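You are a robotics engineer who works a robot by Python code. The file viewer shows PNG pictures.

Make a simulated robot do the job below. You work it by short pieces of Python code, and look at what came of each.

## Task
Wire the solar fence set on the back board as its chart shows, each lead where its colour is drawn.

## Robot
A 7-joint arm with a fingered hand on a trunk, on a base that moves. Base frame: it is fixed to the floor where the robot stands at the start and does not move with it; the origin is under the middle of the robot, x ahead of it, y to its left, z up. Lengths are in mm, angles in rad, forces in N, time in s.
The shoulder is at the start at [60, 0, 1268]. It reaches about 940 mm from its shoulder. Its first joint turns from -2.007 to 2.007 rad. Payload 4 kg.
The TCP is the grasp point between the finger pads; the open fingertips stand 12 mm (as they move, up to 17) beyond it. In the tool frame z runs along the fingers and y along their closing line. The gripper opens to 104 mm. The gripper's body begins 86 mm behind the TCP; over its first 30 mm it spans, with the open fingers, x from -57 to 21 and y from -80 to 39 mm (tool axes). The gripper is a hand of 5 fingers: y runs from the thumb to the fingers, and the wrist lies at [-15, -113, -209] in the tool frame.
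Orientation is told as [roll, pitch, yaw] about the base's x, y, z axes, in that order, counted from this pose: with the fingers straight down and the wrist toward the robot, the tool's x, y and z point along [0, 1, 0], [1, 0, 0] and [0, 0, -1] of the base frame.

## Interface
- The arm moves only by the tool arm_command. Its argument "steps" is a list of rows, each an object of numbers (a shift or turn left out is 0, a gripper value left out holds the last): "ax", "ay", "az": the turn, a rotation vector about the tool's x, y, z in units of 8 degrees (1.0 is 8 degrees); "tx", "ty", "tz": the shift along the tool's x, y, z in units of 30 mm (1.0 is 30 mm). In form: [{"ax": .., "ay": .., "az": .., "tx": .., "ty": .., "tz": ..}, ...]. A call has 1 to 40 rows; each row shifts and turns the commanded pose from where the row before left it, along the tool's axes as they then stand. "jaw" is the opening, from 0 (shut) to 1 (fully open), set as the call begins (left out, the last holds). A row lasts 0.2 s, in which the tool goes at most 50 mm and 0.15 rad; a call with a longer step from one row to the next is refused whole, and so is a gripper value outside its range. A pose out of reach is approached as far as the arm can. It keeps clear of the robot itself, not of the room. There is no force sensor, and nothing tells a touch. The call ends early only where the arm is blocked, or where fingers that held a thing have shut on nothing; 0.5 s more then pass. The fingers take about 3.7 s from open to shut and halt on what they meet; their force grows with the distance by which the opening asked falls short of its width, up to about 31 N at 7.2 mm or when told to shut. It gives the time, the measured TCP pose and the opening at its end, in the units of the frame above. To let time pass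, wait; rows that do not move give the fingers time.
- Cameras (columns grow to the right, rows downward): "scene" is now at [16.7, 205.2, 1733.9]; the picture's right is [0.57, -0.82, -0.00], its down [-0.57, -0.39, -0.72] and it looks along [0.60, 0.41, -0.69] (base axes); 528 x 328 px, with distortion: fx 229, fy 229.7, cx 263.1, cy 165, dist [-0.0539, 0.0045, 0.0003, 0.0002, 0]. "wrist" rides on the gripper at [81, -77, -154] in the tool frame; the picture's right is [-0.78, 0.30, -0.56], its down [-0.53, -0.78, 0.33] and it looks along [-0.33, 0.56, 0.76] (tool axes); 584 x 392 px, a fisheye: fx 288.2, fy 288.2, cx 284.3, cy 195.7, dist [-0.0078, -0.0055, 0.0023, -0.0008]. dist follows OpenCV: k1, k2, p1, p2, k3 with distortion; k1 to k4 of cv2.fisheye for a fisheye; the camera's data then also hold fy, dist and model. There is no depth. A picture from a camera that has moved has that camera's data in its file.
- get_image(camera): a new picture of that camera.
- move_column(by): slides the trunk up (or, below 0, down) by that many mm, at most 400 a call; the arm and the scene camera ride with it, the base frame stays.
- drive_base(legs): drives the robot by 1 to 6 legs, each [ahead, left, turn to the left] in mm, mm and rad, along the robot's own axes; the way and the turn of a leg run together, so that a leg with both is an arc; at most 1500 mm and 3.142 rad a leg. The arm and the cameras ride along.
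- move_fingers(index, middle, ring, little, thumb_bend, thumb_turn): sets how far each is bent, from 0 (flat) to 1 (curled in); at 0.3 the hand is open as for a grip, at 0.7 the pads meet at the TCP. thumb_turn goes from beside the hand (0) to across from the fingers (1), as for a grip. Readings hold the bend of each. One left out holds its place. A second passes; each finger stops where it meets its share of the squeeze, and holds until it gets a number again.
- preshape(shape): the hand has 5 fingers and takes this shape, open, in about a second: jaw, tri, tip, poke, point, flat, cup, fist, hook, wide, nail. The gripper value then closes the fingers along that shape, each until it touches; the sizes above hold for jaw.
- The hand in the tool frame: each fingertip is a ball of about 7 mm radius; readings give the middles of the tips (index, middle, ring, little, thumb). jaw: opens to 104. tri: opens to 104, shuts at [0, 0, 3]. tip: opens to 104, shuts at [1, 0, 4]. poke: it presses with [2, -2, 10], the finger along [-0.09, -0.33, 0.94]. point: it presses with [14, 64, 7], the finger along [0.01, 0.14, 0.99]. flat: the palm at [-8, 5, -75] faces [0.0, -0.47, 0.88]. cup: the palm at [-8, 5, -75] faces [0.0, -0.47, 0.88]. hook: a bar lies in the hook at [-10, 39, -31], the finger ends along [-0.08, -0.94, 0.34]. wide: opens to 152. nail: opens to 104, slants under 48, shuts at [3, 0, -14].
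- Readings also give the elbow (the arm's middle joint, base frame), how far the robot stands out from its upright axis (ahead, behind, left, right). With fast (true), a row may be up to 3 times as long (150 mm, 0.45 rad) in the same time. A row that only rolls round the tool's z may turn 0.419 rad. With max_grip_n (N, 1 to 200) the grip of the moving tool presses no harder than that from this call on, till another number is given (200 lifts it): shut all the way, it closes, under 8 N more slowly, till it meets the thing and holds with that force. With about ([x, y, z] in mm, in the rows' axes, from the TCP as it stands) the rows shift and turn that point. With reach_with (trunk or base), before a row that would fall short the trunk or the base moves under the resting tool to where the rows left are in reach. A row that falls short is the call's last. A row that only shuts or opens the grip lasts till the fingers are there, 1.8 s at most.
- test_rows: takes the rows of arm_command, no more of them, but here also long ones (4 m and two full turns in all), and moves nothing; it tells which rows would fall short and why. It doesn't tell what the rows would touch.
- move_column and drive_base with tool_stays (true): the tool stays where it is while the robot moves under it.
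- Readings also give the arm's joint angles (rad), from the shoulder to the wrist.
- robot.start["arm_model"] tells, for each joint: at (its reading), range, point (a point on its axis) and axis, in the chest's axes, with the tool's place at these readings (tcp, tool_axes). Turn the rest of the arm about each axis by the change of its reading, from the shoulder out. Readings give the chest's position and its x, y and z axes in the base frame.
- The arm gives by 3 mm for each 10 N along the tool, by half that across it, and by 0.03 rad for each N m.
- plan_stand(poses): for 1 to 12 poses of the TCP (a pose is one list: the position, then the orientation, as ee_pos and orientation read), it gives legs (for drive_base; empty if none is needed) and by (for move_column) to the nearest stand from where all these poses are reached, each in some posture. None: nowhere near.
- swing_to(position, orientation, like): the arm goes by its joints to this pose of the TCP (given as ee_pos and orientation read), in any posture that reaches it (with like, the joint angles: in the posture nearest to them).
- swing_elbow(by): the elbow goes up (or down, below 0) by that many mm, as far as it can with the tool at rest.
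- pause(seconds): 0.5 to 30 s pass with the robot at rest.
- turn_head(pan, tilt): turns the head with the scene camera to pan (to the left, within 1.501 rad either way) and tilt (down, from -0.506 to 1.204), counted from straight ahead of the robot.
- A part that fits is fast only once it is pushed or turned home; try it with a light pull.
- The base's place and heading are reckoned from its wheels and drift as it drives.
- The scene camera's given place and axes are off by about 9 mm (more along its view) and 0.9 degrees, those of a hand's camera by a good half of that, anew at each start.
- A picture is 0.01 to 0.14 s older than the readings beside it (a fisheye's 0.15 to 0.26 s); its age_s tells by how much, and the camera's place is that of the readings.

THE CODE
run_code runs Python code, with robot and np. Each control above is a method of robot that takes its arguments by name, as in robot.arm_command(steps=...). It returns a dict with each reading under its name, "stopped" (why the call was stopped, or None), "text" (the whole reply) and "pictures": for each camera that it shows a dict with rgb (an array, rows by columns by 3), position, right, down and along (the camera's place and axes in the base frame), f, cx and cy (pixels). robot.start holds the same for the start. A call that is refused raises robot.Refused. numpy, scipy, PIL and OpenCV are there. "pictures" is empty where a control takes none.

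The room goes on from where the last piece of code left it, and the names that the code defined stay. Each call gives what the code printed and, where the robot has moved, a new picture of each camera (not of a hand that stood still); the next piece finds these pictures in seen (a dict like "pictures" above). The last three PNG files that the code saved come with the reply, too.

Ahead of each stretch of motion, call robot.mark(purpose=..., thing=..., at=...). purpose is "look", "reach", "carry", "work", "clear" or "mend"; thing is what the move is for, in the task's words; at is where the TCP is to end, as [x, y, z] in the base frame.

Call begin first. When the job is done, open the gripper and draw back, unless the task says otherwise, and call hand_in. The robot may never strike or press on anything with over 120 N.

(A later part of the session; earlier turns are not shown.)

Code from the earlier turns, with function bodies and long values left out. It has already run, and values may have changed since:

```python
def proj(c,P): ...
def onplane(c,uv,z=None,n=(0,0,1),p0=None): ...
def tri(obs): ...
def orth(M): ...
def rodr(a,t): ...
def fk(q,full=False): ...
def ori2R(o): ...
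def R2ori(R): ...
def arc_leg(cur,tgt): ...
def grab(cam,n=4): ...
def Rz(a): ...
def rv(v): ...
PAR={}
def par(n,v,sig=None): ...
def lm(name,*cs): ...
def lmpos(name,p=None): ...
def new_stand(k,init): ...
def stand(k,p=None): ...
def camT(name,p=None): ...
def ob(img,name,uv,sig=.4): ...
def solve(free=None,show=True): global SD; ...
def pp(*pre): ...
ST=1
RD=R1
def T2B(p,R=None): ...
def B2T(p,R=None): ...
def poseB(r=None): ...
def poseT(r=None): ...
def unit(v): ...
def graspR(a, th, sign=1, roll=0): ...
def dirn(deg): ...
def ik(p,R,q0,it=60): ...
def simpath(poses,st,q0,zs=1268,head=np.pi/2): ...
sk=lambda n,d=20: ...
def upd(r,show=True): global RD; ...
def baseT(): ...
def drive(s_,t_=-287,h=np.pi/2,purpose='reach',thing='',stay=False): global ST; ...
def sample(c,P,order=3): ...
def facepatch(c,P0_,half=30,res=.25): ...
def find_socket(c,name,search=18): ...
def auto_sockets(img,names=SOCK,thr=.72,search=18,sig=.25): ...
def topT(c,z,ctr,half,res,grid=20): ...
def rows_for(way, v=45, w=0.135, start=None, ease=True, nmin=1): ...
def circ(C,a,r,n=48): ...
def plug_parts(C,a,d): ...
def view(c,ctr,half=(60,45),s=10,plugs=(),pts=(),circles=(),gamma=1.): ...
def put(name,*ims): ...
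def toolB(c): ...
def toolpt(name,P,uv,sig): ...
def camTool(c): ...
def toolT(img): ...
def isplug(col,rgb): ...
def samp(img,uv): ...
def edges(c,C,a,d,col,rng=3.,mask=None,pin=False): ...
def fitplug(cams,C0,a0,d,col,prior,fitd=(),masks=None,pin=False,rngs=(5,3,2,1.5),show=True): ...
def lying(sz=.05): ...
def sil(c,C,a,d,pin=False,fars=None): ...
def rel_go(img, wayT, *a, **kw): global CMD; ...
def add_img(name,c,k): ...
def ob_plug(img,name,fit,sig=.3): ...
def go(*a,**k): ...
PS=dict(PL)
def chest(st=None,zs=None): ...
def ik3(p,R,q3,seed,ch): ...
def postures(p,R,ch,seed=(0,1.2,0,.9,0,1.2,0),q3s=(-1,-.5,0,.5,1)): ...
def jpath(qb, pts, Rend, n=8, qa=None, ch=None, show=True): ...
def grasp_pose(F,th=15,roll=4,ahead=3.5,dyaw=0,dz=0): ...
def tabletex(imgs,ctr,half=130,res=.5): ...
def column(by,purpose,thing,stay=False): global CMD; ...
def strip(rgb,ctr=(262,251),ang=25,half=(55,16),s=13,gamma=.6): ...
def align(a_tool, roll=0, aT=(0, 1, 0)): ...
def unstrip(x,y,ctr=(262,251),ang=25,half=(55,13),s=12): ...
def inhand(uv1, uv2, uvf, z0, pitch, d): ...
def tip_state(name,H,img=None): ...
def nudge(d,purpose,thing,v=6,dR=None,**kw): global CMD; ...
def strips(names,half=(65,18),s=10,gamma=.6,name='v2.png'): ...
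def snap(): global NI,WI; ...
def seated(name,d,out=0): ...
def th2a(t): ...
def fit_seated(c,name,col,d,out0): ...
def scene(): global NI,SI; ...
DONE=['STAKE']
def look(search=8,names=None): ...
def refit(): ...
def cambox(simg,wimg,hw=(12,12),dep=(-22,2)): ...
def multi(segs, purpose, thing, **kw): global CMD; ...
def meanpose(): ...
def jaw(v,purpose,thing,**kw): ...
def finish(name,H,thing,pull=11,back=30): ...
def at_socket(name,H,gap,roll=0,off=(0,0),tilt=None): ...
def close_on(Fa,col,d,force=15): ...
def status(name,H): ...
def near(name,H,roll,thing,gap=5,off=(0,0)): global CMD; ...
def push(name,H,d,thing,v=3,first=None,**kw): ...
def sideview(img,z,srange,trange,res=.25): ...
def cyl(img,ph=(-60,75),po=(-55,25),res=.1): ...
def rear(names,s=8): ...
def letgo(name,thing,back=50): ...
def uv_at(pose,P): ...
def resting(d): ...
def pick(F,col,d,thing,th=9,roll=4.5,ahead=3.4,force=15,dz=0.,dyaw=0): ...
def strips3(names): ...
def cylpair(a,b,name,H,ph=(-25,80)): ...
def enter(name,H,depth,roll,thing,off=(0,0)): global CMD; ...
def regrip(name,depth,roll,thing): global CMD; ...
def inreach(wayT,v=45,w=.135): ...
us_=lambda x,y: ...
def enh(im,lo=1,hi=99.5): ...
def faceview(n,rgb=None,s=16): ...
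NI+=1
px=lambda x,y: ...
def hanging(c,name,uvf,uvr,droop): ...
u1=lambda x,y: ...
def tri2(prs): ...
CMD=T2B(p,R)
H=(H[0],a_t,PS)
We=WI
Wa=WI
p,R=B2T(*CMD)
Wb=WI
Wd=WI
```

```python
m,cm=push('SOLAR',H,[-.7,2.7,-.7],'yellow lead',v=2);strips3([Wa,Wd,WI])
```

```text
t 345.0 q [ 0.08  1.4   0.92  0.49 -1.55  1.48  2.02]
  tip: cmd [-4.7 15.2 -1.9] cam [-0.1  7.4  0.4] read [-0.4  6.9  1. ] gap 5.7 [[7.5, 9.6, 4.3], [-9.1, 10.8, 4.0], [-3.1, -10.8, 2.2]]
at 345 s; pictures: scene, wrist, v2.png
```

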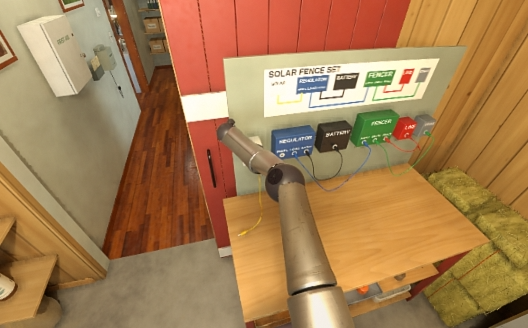

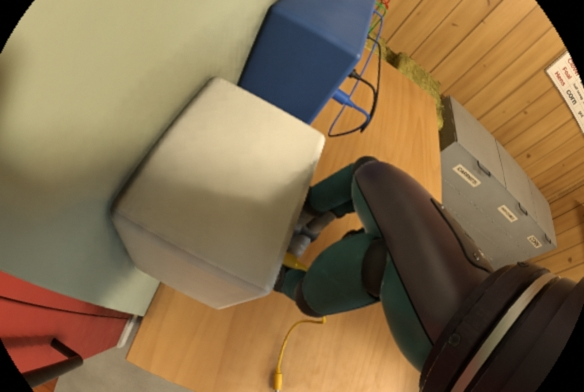

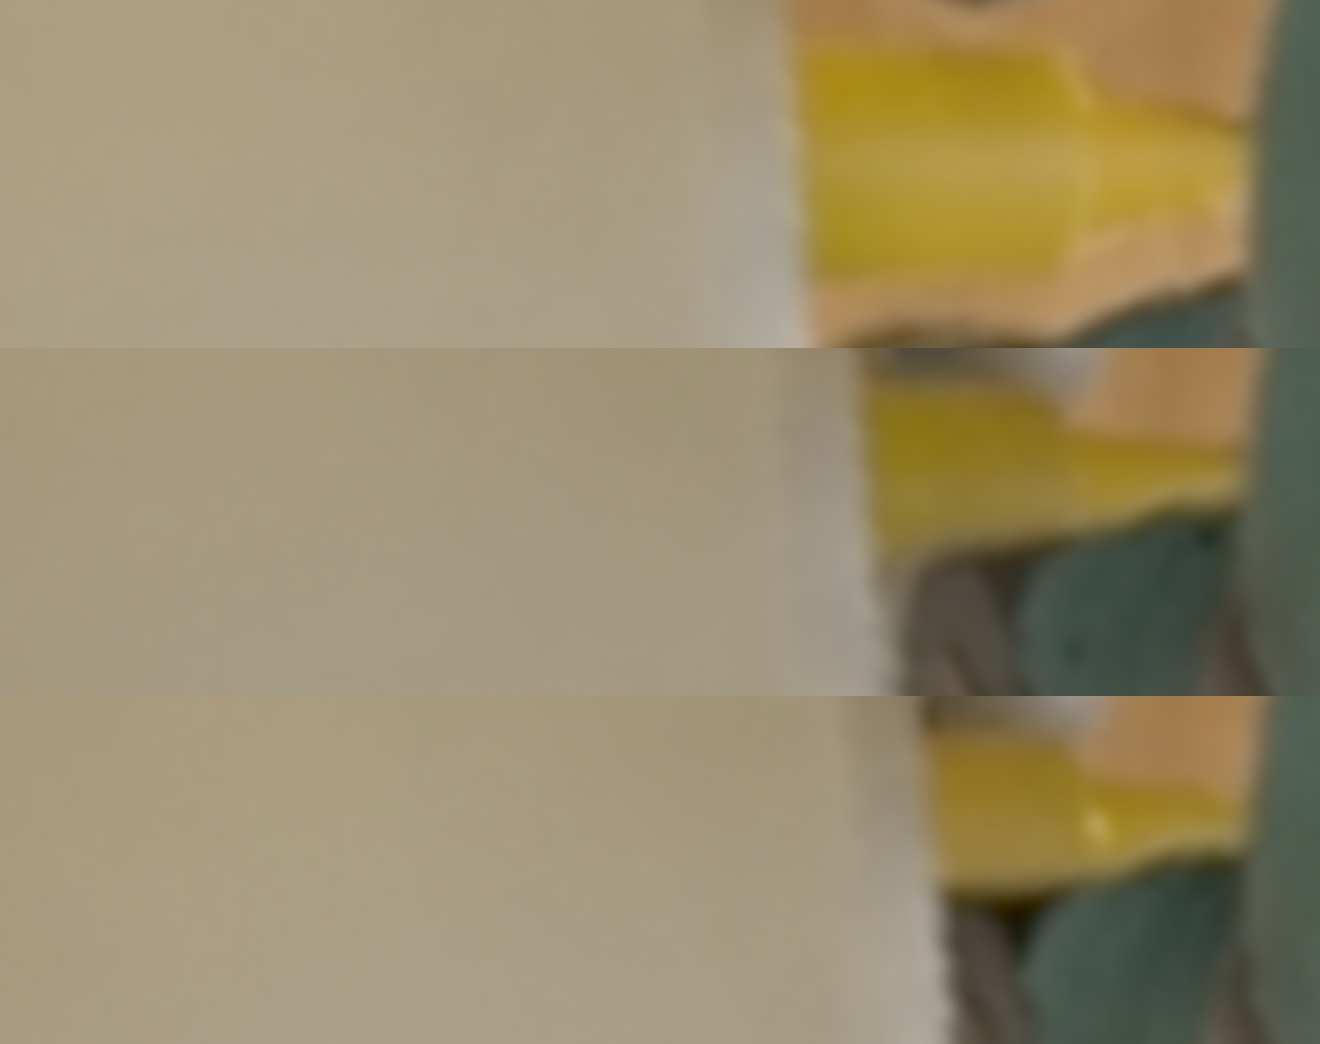

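```python
Wd=WI
m,cm=push('SOLAR',H,[3.,-(cm[1]-m[1])-5,1.7],'yellow lead',v=4);strips3([Wa,Wd,WI])
```

```text
t 346.3 q [ 0.13  1.36  0.91  0.62 -1.55  1.46  2.08]
  tip: cmd [-1.7  2.1 -0.2] cam [-1.3  4.7  1.5] read [-1.9  4.9  1.6] gap 6.4 [[9.3, 11.1, 4.0], [-13.1, 8.9, 3.1], [-1.0, -11.2, 1.8]]
at 346 s; pictures: scene, wrist, v2.png
```

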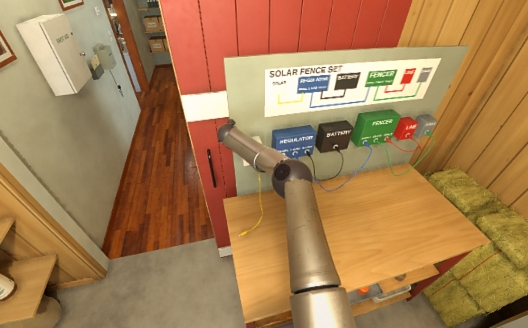

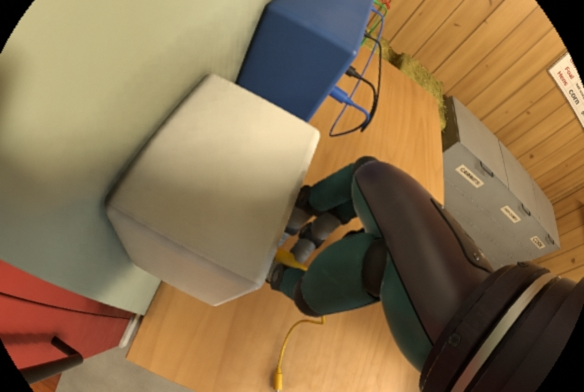

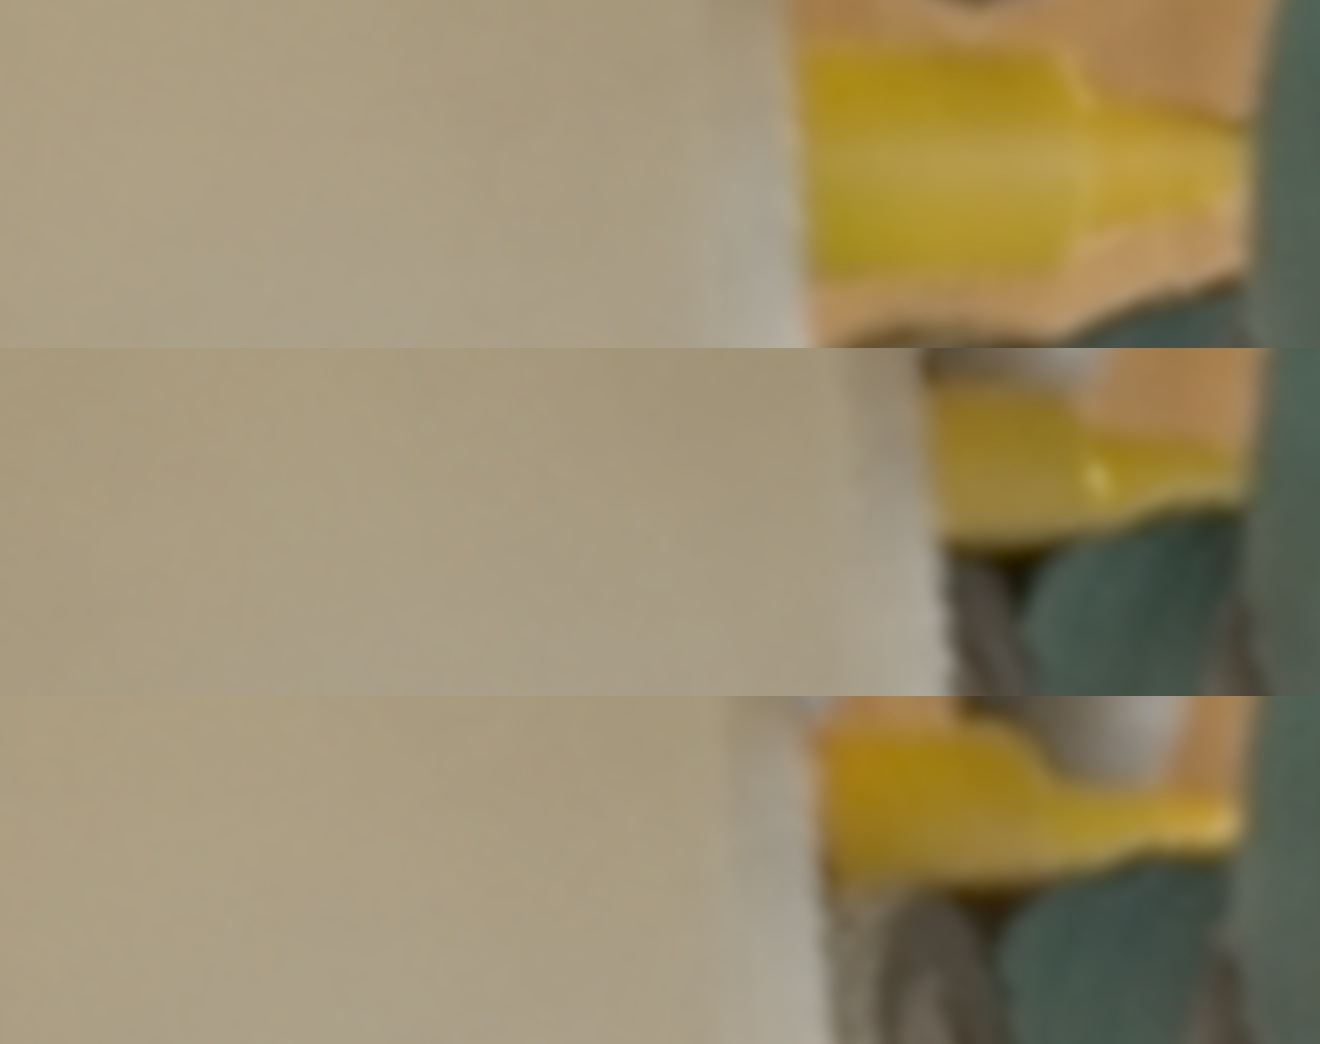

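```python
letgo('SOLAR','yellow lead',46);WM=WI
cS=scene()
put('t1.png',np.hstack([topT(cS,PAR['Ztab']+7,(100,360),(90,90),.3,50),topT(camT(WM),PAR['Ztab']+7,(100,360),(90,90),.3,50)]))
```

```text
jaw 23.3 [[9.3, 18.4, 3.4], [-8.9, 19.0, 4.0], [0.0, -19.1, 2.6]] None
t 348.9 q [ 0.26  1.23  0.94  0.96 -1.54  1.47  2.24]
S171 []
at 349 s; pictures: scene, wrist, v.png, t1.png
```

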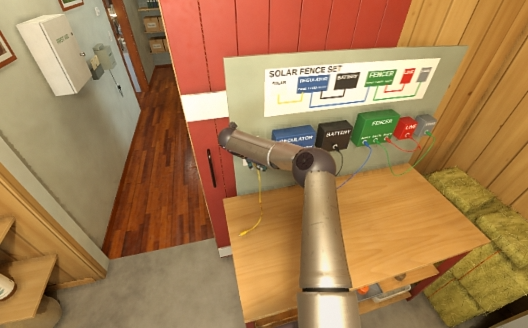

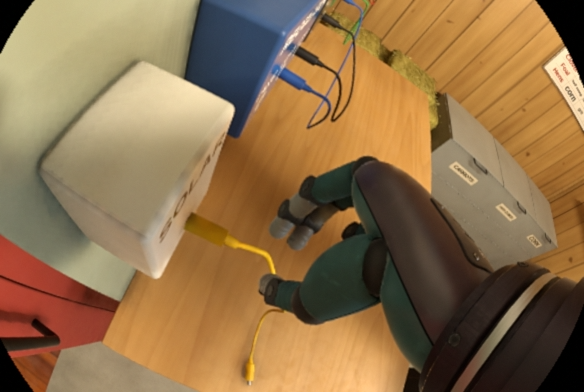

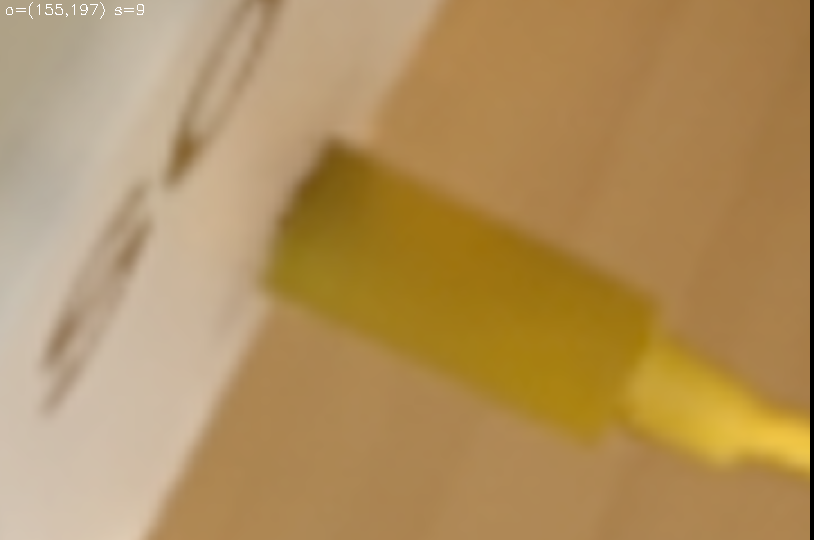

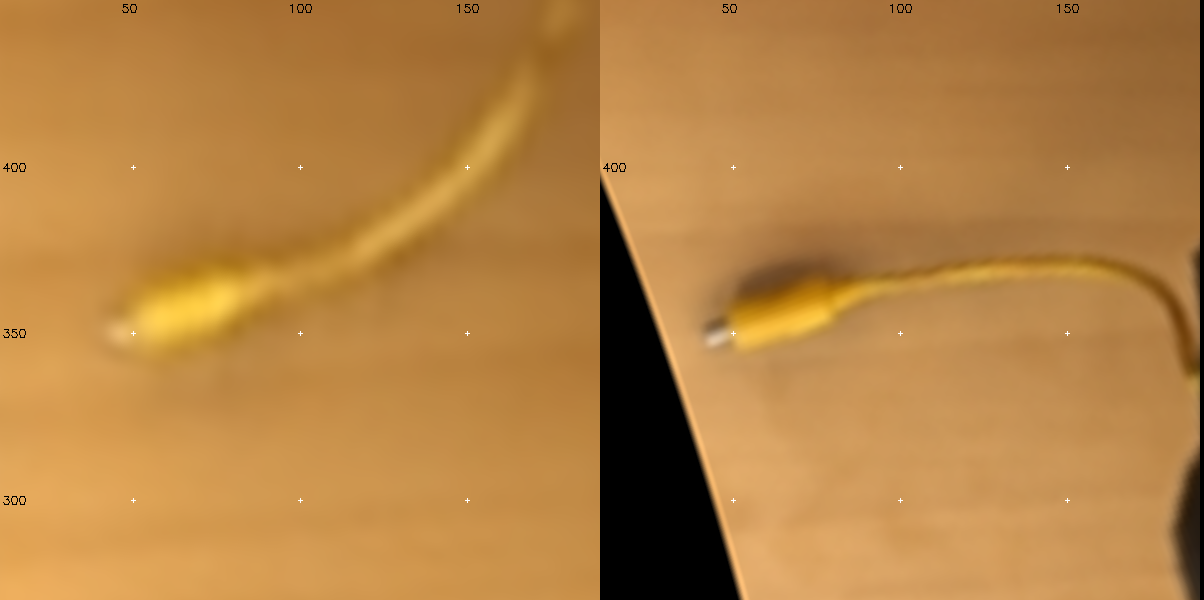

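```python
DONE.append('SOLAR')
Y1=(np.array([65.5,356,PAR['Ztab']+7]),dirn(197),PS)
pg,Rg=grasp_pose(Y1,7.5,4,3);hov=pg+[4,1,55]
print(RD['joint angles'])
for q3 in(.9,1.15,1.3):
    print(ik3(pg,Rg,q3,[.7,1.7,q3,1.1,-1.2,.6,0],chest()))
qb,e=ik3(hov,Rg,1.1,[.7,1.7,1.1,1.1,-1.2,.6,0],chest())
p,R=B2T(*CMD)
way=jpath(qb,[p,p+[-50,-65,-18],hov+[8,8,115],hov],Rg,n=8)
go(way+[(pg,Rg)],'reach','yellow lead',test=True)
```

```text
[0.264, 1.227, 0.941, 0.958, -1.541, 1.471, 2.243]
(array([ 0.648,  1.754,  0.9  ,  1.341, -2.495,  0.274,  1.292]), np.float64(5.3820247907629105e-11))
(array([ 0.768,  1.945,  1.15 ,  1.341, -2.32 ,  0.428,  0.807]), np.float64(1.6099094097075903e-07))
(array([ 0.819,  2.073,  1.3  ,  1.341, -2.314,  0.528,  0.607]), np.float64(4.869304551650921e-07))
   [ 0.34  1.14  0.96  1.23 -1.63  1.34  2.08] e0 wrist [  42.  346. 1376.] cam [  40.  455. 1335.] elbow [ 234.   81. 1500.]
   [ 0.41  1.1   0.98  1.42 -1.72  1.21  1.91] e0 wrist [  41.  304. 1367.] cam [   6.  405. 1319.] elbow [ 250.   66. 1515.]
   [ 0.47  1.09  1.    1.54 -1.81  1.08  1.74] e0 wrist [  47.  276. 1355.] cam [ -12.  361. 1301.] elbow [ 266.   57. 1518.]
   [ 0.52  1.17  1.02  1.59 -1.89  0.95  1.57] e0 wrist [  62.  265. 1320.] cam [ -15.  330. 1261.] elbow [ 287.   60. 1491.]
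   [ 0.58  1.31  1.04  1.59 -1.98  0.82  1.41] e0 wrist [  84.  263. 1271.] cam [  -7.  309. 1215.] elbow [ 313.   63. 1444.]
   [ 0.65  1.46  1.06  1.56 -2.07  0.69  1.24] e0 wrist [ 107.  260. 1226.] cam [   7.  290. 1174.] elbow [ 336.   57. 1395.]
   [ 0.71  1.61  1.08  1.52 -2.16  0.56  1.07] e0 wrist [ 130.  255. 1176.] cam [  24.  272. 1131.] elbow [ 355.   44. 1342.]
   [ 0.77  1.77  1.1   1.46 -2.25  0.44  0.9 ] e0 wrist [ 150.  248. 1124.] cam [  41.  256. 1084.] elbow [ 365.   26. 1286.]
17 every row is in reach
fingertips at the last pose, as now bent (base frame): [[541.0, 383.0, 870.0], [559.0, 386.0, 868.0], [587.0, 360.0, 923.0], [599.0, 361.0, 928.0], [557.0, 346.0, 867.0]]
at 349 s; pictures: scene, wrist
```

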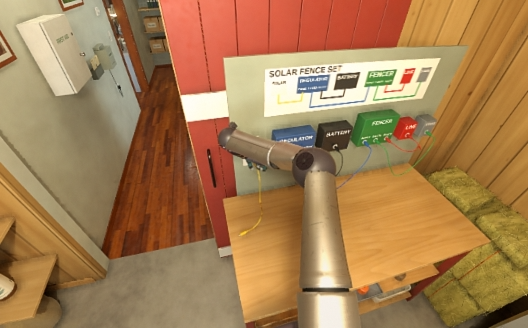

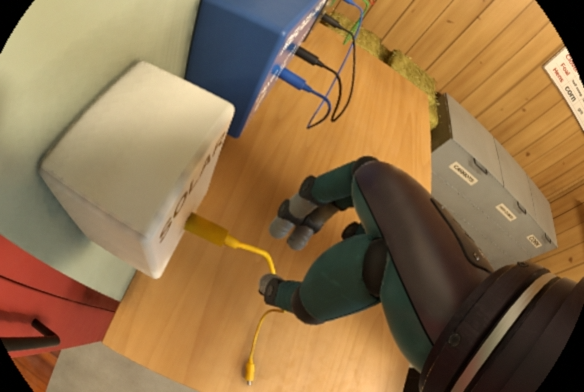

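```python
go(way,'reach','yellow lead',v=40)
c=snap()
Fl=fitplug([c],Y1[0],Y1[1],PS,'yellow',lying())
Fm=fitplug([camT(WM)],Y1[0],Y1[1],PS,'yellow',lying(),rngs=(3,2,1.5))
put('v.png',np.hstack([view(camT(WM),proj(camT(WM),Fm[0]),(20,25),10,[Fm],gamma=.9),view(c,proj(c,Fl[0]),(40,25),10,[Fl],gamma=.9)]))
```

```text
t 352.7 stopped None T [ 74.2 357.4 926.8] gap 23.3 q [ 0.66  1.6   0.88  1.46 -2.4   0.28  1.31] bend [0.61, 0.61, 0.95, 0.96, 0.62, 1.0]
  !! ["joints allow a turn about the tool's z of: [2.793, -1.92]"]
  rows 16 err [ 1.8 -0.4  0.4] [ 0.08 -0.03 -0.06] tips [9.3, 18.4, 3.4] [0.0, -19.1, 2.6]
fit [ 64.42 357.14 866.94] [-0.955 -0.296 -0.   ] yaw -162.8 {} n [39] rms px 0.39 prior [-0.2 -0. ]
fit [ 64.91 355.2  866.95] [-0.903 -0.429  0.   ] yaw -154.6 {} n [26] rms px 0.53 prior [-0.  0.]
at 353 s; pictures: scene, wrist, v.png
```

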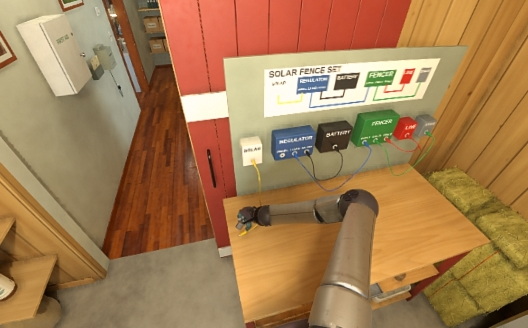

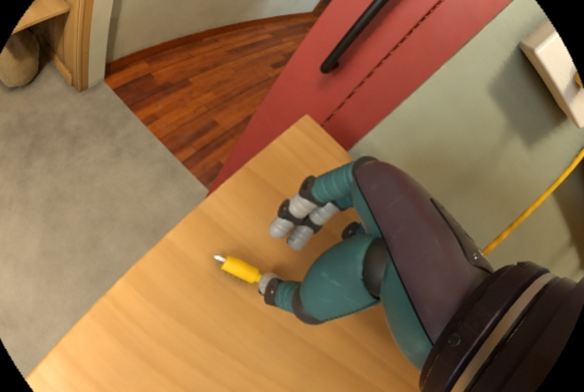

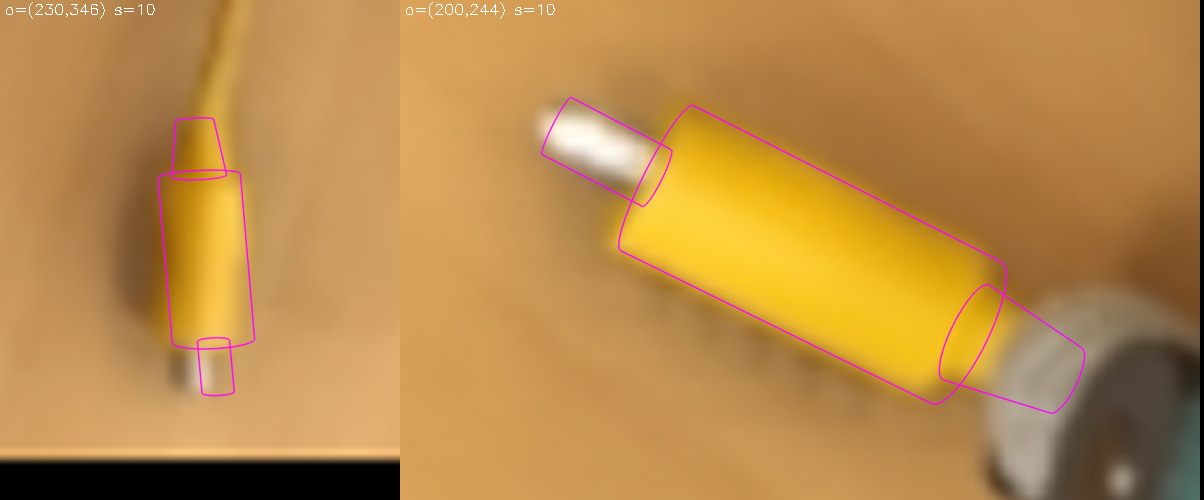

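```python
Wa,Wb=pick((Fl[0]+Fl[1]*.6,Fl[1]),'yellow',PS,'yellow lead',7,4,3.3,dz=-.3)
pc_,Rc_=B2T(*CMD)
go([(pc_+[1,0,14],Rc_),(pc_+[14,0,55],Rz(-.15)@Rc_)],'carry','yellow lead',v=14)
snap();WL=WI;strips3([Wa,Wb,WI]);print(RD['finger_gap'],RD['fingertips'])
```

```text
t 354.2 stopped None T [ 66.2 358.1 873.7] gap 23.6 q [ 0.64  1.75  0.9   1.34 -2.48  0.28  1.28] bend [0.61, 0.61, 0.95, 0.96, 0.61, 1.0]
  !! ["joints allow a turn about the tool's z of: [0.524, -1.571]"]
  rows 5 err [-0.8  0.2  2.6] [-0.22 -0.02  0.13] tips [9.3, 18.4, 3.4] [0.0, -19.1, 2.6]
fit [ 64.56 356.65 866.94] [-0.949 -0.315 -0.   ] yaw -161.6 {} n [36] rms px 0.35 prior [ 0. -0.]
 open: [ 66.2 357.5 873.8] [ 1.004 -0.794  6.992] [ 0.992 -0.015  0.124]
 gap 8.6 [[9.3, 9.7, 3.6], [-8.9, 9.9, 3.4]] [1.2, -13.5, 3.5]
 shut: [ 66.4 357.  873.3] [ 67.  357.8 872.5]
t 357.6 stopped None T [ 80.3 359.3 926.1] gap 8.1 q [ 0.71  1.67  0.98  1.49 -2.49  0.47  1.39] bend [0.68, 0.68, 1.0, 1.0, 0.66, 1.0]
  !! ["joints allow a turn about the tool's z of: [2.793, -2.094]"]
  rows 6 err [-0.7  1.4 -0. ] [-0.04 -0.02  0.19] tips [9.3, 9.7, 3.6] [0.1, -11.5, 3.5]
8.1 [[9.3, 9.7, 3.6], [-9.0, 11.8, 2.6], [-24.9, -4.6, -64.6], [-37.0, -5.6, -71.0], [0.1, -11.5, 3.5]]
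at 358 s; pictures: scene, wrist, v2.png
```

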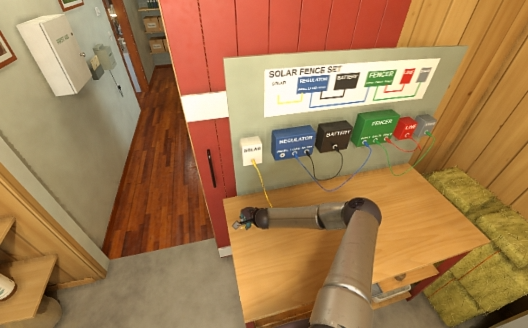

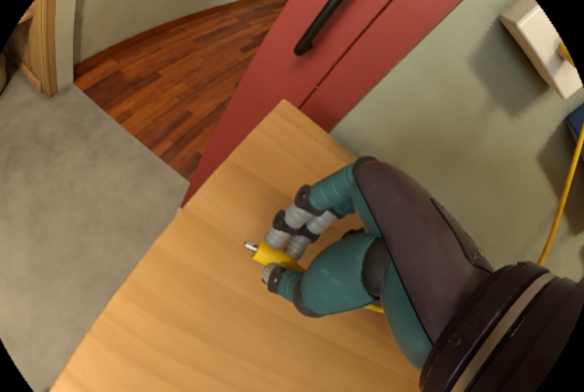

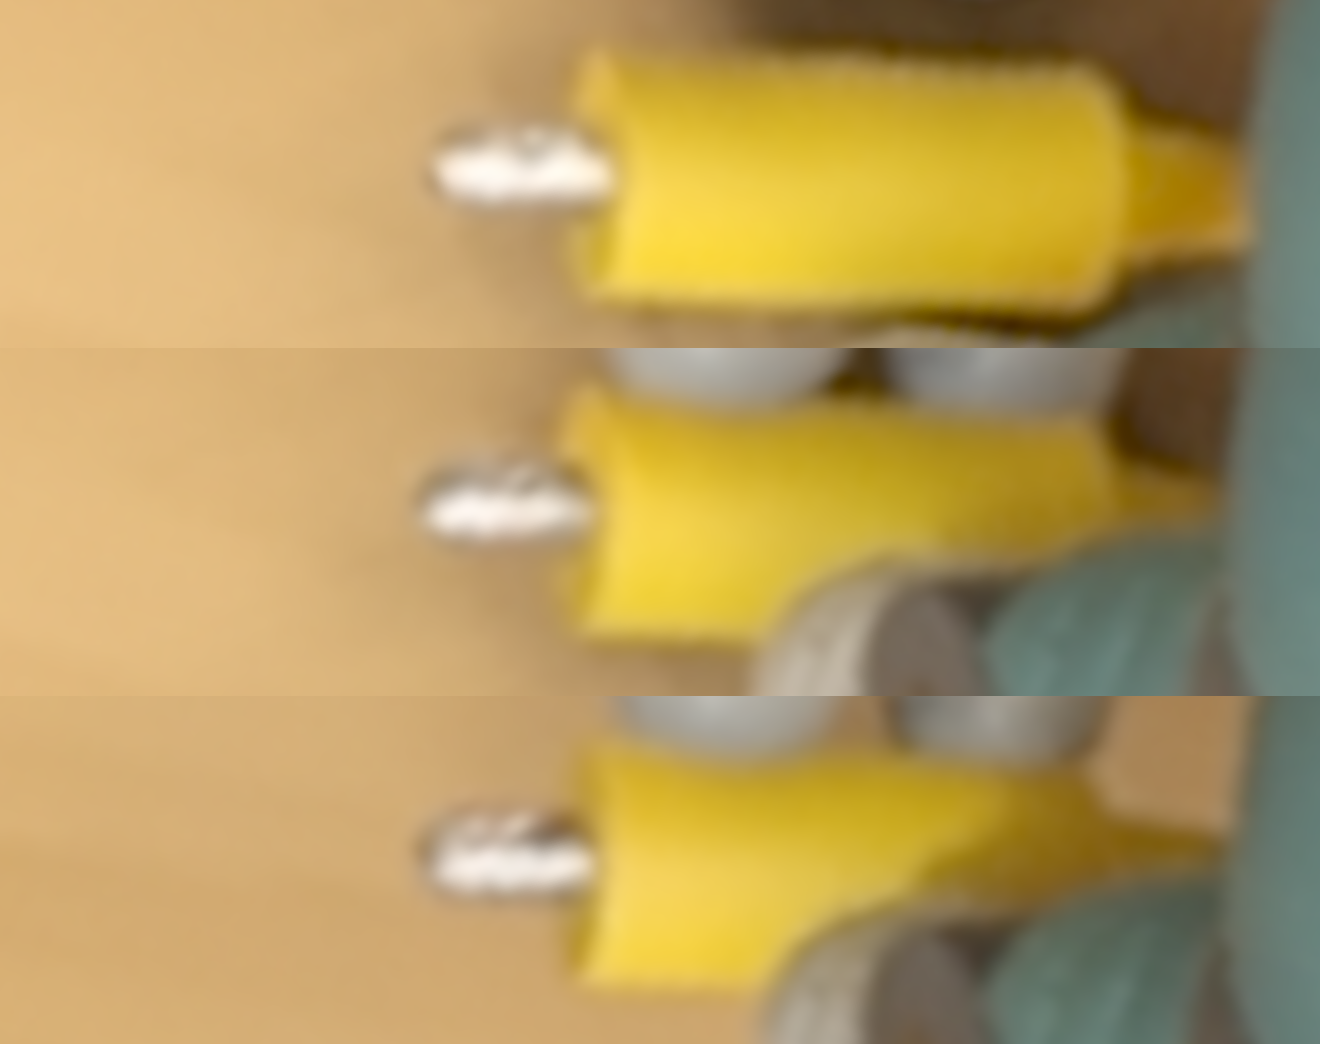

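```python
H=inhand(unstrip(586,168),unstrip(1080,187),unstrip(586,168),6.6,8.5,PS)
ROLL=0
pe,Re=at_socket('PANEL',H,75,ROLL);p,R=B2T(*CMD)
qb,e=ik3(pe,Re,1.05,[.5,1.3,1.05,1.,-1.7,1.5,2.1],chest());print(qb,e)
way=jpath(qb,[p,np.array([195,358,1045]),pe],Re,n=6)
inreach(way+[at_socket('PANEL',H,-20,ROLL)],30,.125)
go(way,'carry','yellow lead',v=30,w=.125)
c=snap();auto_sockets(WI,['PANEL'],thr=.7,search=8,sig=.15);refit();c=camT(WI);tip_state('PANEL',H);WS=WI
NAME='PANEL';strips3([WL,WI]);put('v.png',faceview(WI));print(RD['finger_gap'],RD['fingertips'])
```

```text
in hand [ 1.49 -0.69  6.82] [0.989 0.009 0.148] tip [25.72 -0.47 10.44]
[ 0.572  1.252  1.05   1.103 -1.704  1.419  2.138] 1.6674668053319591e-12
   [ 0.74  1.56  0.99  1.57 -2.36  0.62  1.52] e0 wrist [ 149.  238. 1170.] cam [  51.  284. 1127.] elbow [ 361.   38. 1363.]
   [ 0.75  1.44  1.    1.61 -2.23  0.78  1.64] e0 wrist [ 154.  242. 1214.] cam [  70.  308. 1166.] elbow [ 361.   34. 1403.]
   [ 0.74  1.34  1.01  1.62 -2.1   0.94  1.77] e0 wrist [ 156.  250. 1254.] cam [  92.  334. 1204.] elbow [ 356.   30. 1439.]
   [ 0.72  1.26  1.03  1.56 -1.97  1.1   1.89] e0 wrist [ 159.  273. 1291.] cam [ 122.  371. 1241.] elbow [ 344.   31. 1463.]
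   [ 0.66  1.24  1.04  1.39 -1.84  1.26  2.01] e0 wrist [ 167.  316. 1328.] cam [ 163.  423. 1283.] elbow [ 328.   41. 1472.]
   [ 0.57  1.25  1.05  1.1  -1.7   1.42  2.14] e0 wrist [ 186.  373. 1368.] cam [ 222.  478. 1332.] elbow [ 305.   59. 1467.]
t 361.1 stopped None T [ 298.8  427.9 1164.4] gap 8.1 q [ 0.62  1.35  1.24  1.11 -1.87  1.52  2.12] bend [0.68, 0.68, 1.0, 1.0, 0.66, 1.0]
  !! ["joints allow a turn about the tool's z of: [0.873, -1.571]"]
  rows 15 err [-0.3  0.9 -1. ] [-0.07  0.3  -0.17] tips [9.3, 9.7, 3.6] [0.1, -11.5, 3.5]
W176 ['PANEL 0.89 (-0.9,4.9)']
tip-socket [ -2.65 -75.74  -1.37] axis [0.009 0.999 0.035]
8.1 [[9.3, 9.7, 3.6], [-9.0, 11.8, 2.6], [-24.9, -4.6, -64.6], [-37.0, -5.6, -71.0], [0.1, -11.5, 3.5]]
at 361 s; pictures: scene, wrist, v2.png, v.png
```

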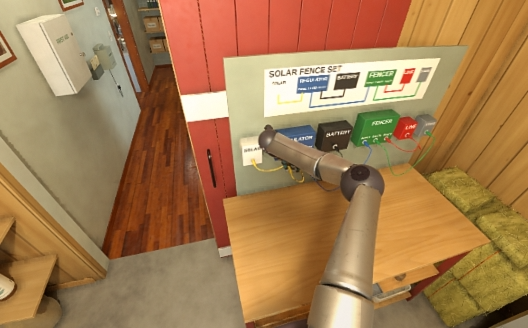

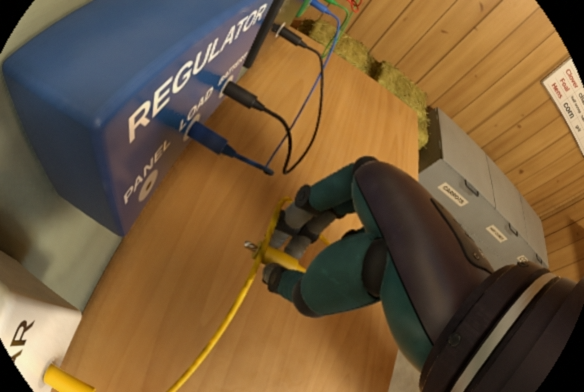

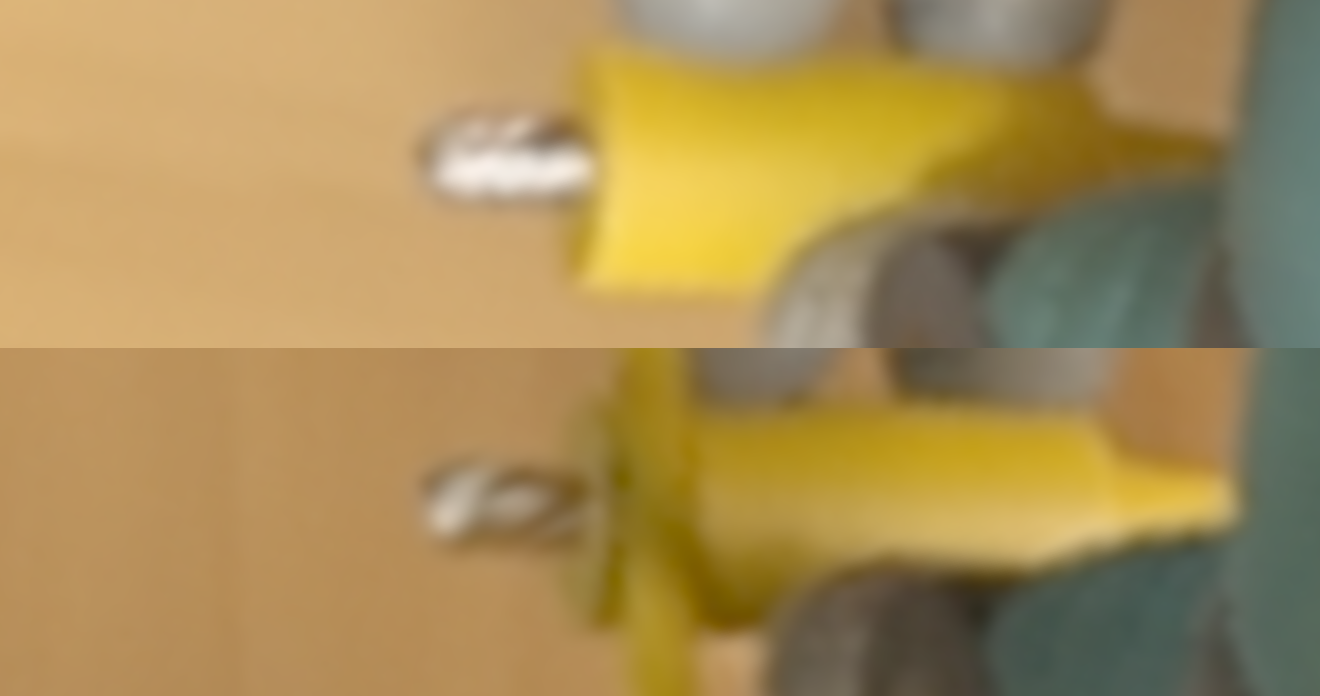

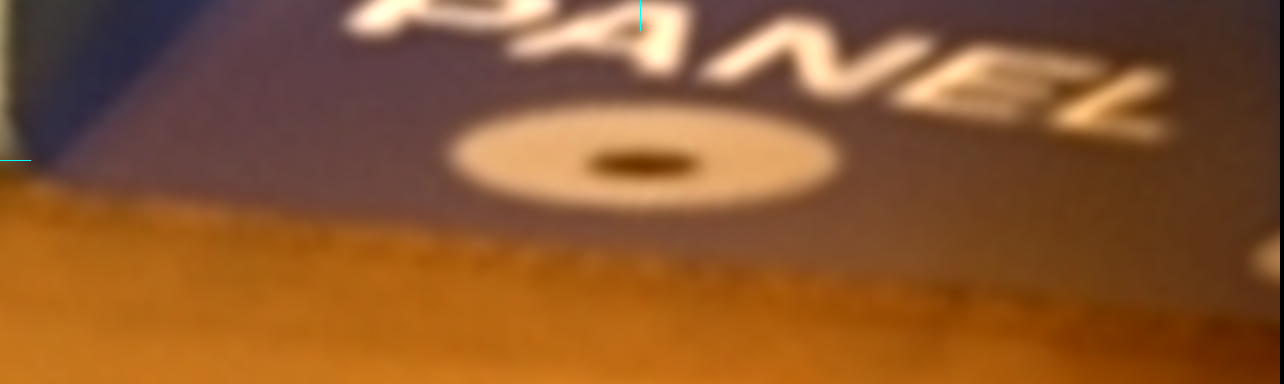

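```python
avg=np.mean([grab('wrist')['rgb'].astype(float) for _ in range(6)],0)
sa_=[grab('scene') for _ in range(6)];savg=np.mean([k['rgb'].astype(float) for k in sa_],0)
NI+=1;SI=f'S{NI}';add_img(SI,dict(sa_[0],rgb=savg.astype(np.uint8)),ST);cS=camT(SI)
put('v.png',view(c|{'rgb':avg},(215,275),(175,117),3.5,gamma=.7))
put('v2.png',view(cS,(287,168),(42,28),14,gamma=.8))
```

```text
at 361 s; pictures: v.png, v2.png
```

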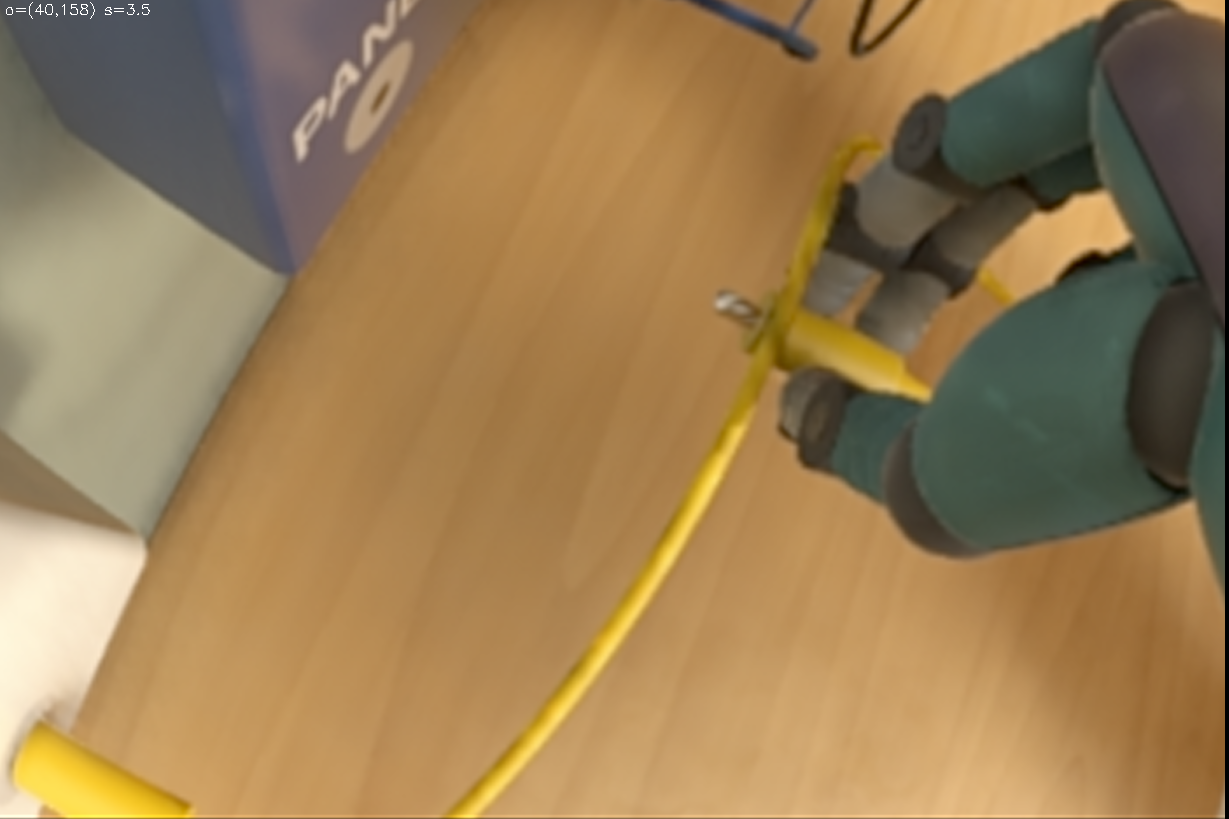

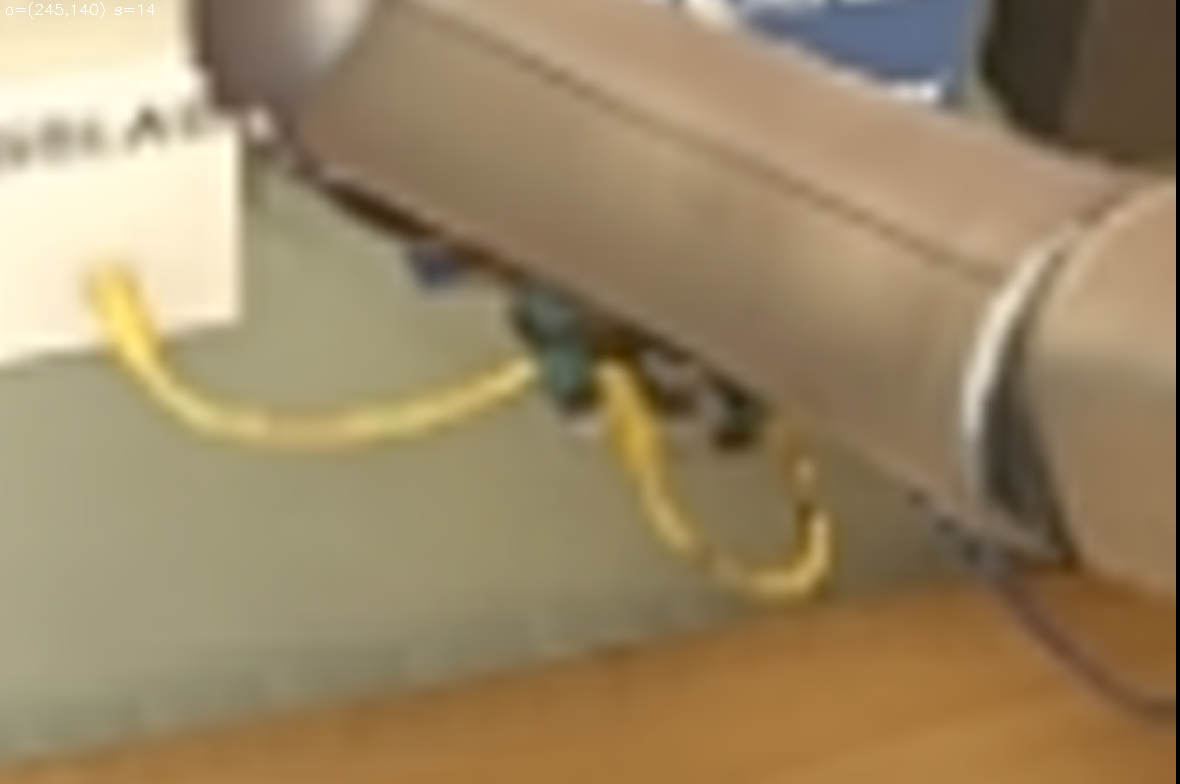

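```python
way=[(np.array([303.,355,1162]),graspR(dirn(130),-12,1,0))]
inreach(way,20,.12)
go(way,'mend','yellow lead',v=20,w=.12)
c=snap();strips3([WS,WI])
```

```text
t 363.6 stopped None T [ 302.4  356.  1161.3] gap 8.1 q [ 0.8   1.24  1.21  1.43 -1.86  1.39  1.47] bend [0.68, 0.68, 1.0, 1.0, 0.66, 1.0]
  !! ["joints allow a turn about the tool's z of: [1.396, -2.618]"]
  rows 8 err [-0.6  1.  -0.7] [-0.04  0.27 -0.12] tips [9.3, 9.7, 3.6] [0.1, -11.5, 3.5]
at 364 s; pictures: scene, wrist, v2.png
```

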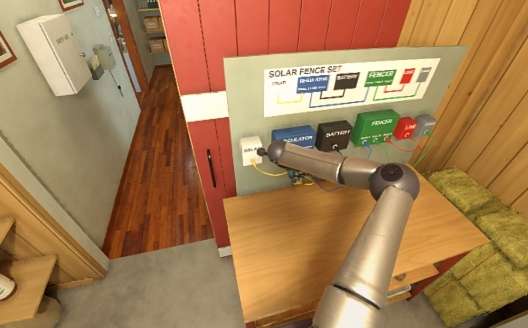

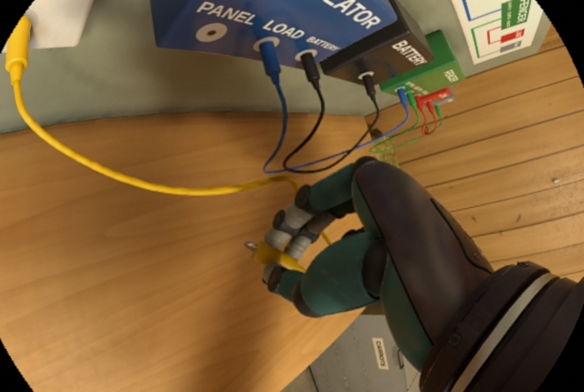

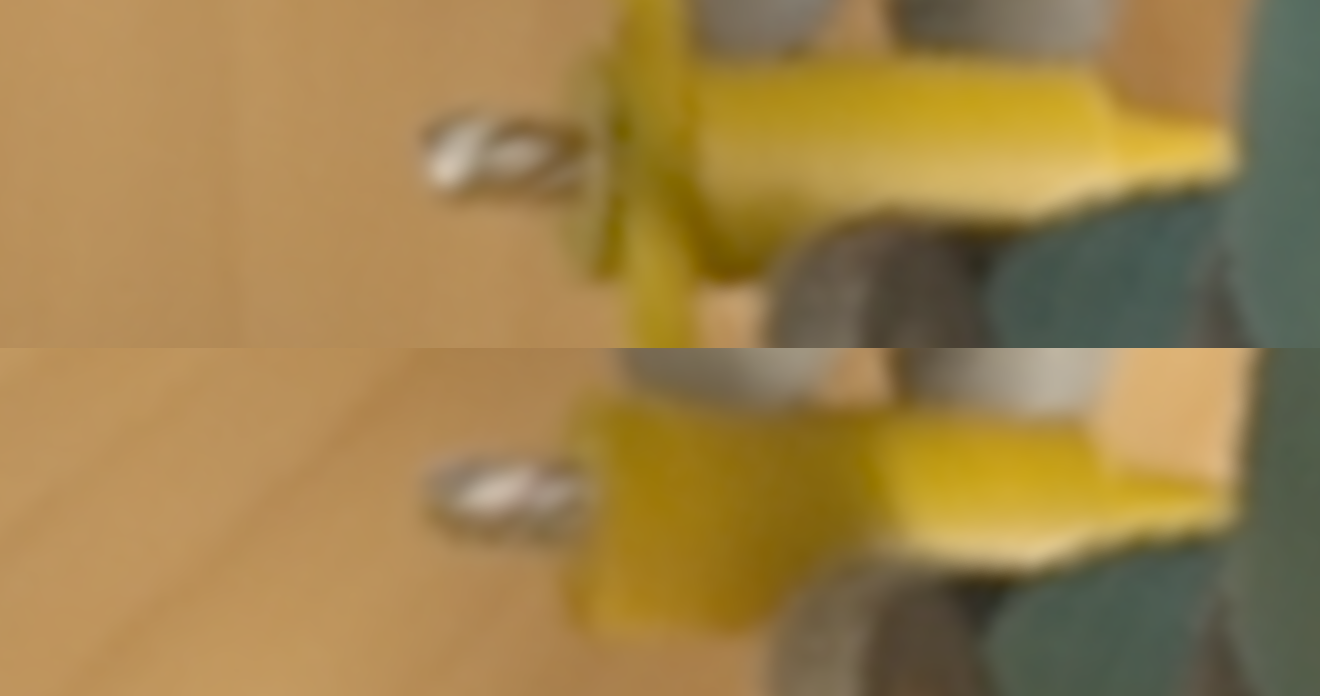

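```python
WV=WI;auto_sockets(WV,['PANEL'],thr=.7,search=8,sig=.25);refit();c=camT(WV)
avg=np.mean([grab('wrist')['rgb'].astype(float) for _ in range(6)],0)
sa_=[grab('scene') for _ in range(6)];savg=np.mean([k['rgb'].astype(float) for k in sa_],0)
NI+=1;SI=f'S{NI}';add_img(SI,dict(sa_[0],rgb=savg.astype(np.uint8)),ST);cS=camT(SI)
pts=[]
for uv in((60,145),(130,182),(210,192),(280,178)):
    for z in(1160,1130,1100,1070):
        P=onplane(c,uv,z);pts.append(P);print(uv,P.round(0),((proj(cS,P)-[245,142]+.5)*14).round(0))
put('v.png',view(c|{'rgb':avg},(190,190),(180,110),3.4,gamma=.7))
put('v2.png',view(cS,(287,172),(42,30),14,pts=pts,gamma=.8))
```

```text
W178 ['PANEL 0.87 (0.8,-1.0)']
(60, 145) [ 184.  449. 1160.] [251. 404.]
(60, 145) [ 187.  461. 1130.] [250. 448.]
(60, 145) [ 190.  472. 1100.] [249. 491.]
(60, 145) [ 193.  484. 1070.] [248. 531.]
(130, 182) [ 218.  424. 1160.] [379. 439.]
(130, 182) [ 227.  431. 1130.] [401. 491.]
(130, 182) [ 237.  437. 1100.] [422. 541.]
(130, 182) [ 247.  443. 1070.] [442. 588.]
(210, 192) [ 263.  410. 1160.] [538. 445.]
(210, 192) [ 283.  413. 1130.] [589. 499.]
(210, 192) [ 302.  416. 1100.] [638. 549.]
(210, 192) [ 322.  419. 1070.] [684. 597.]
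(280, 178) [ 324.  408. 1160.] [729. 414.]
(280, 178) [ 356.  411. 1130.] [813. 461.]
(280, 178) [ 389.  413. 1100.] [893. 506.]
(280, 178) [ 421.  416. 1070.] [969. 548.]
at 364 s; pictures: v.png, v2.png
```

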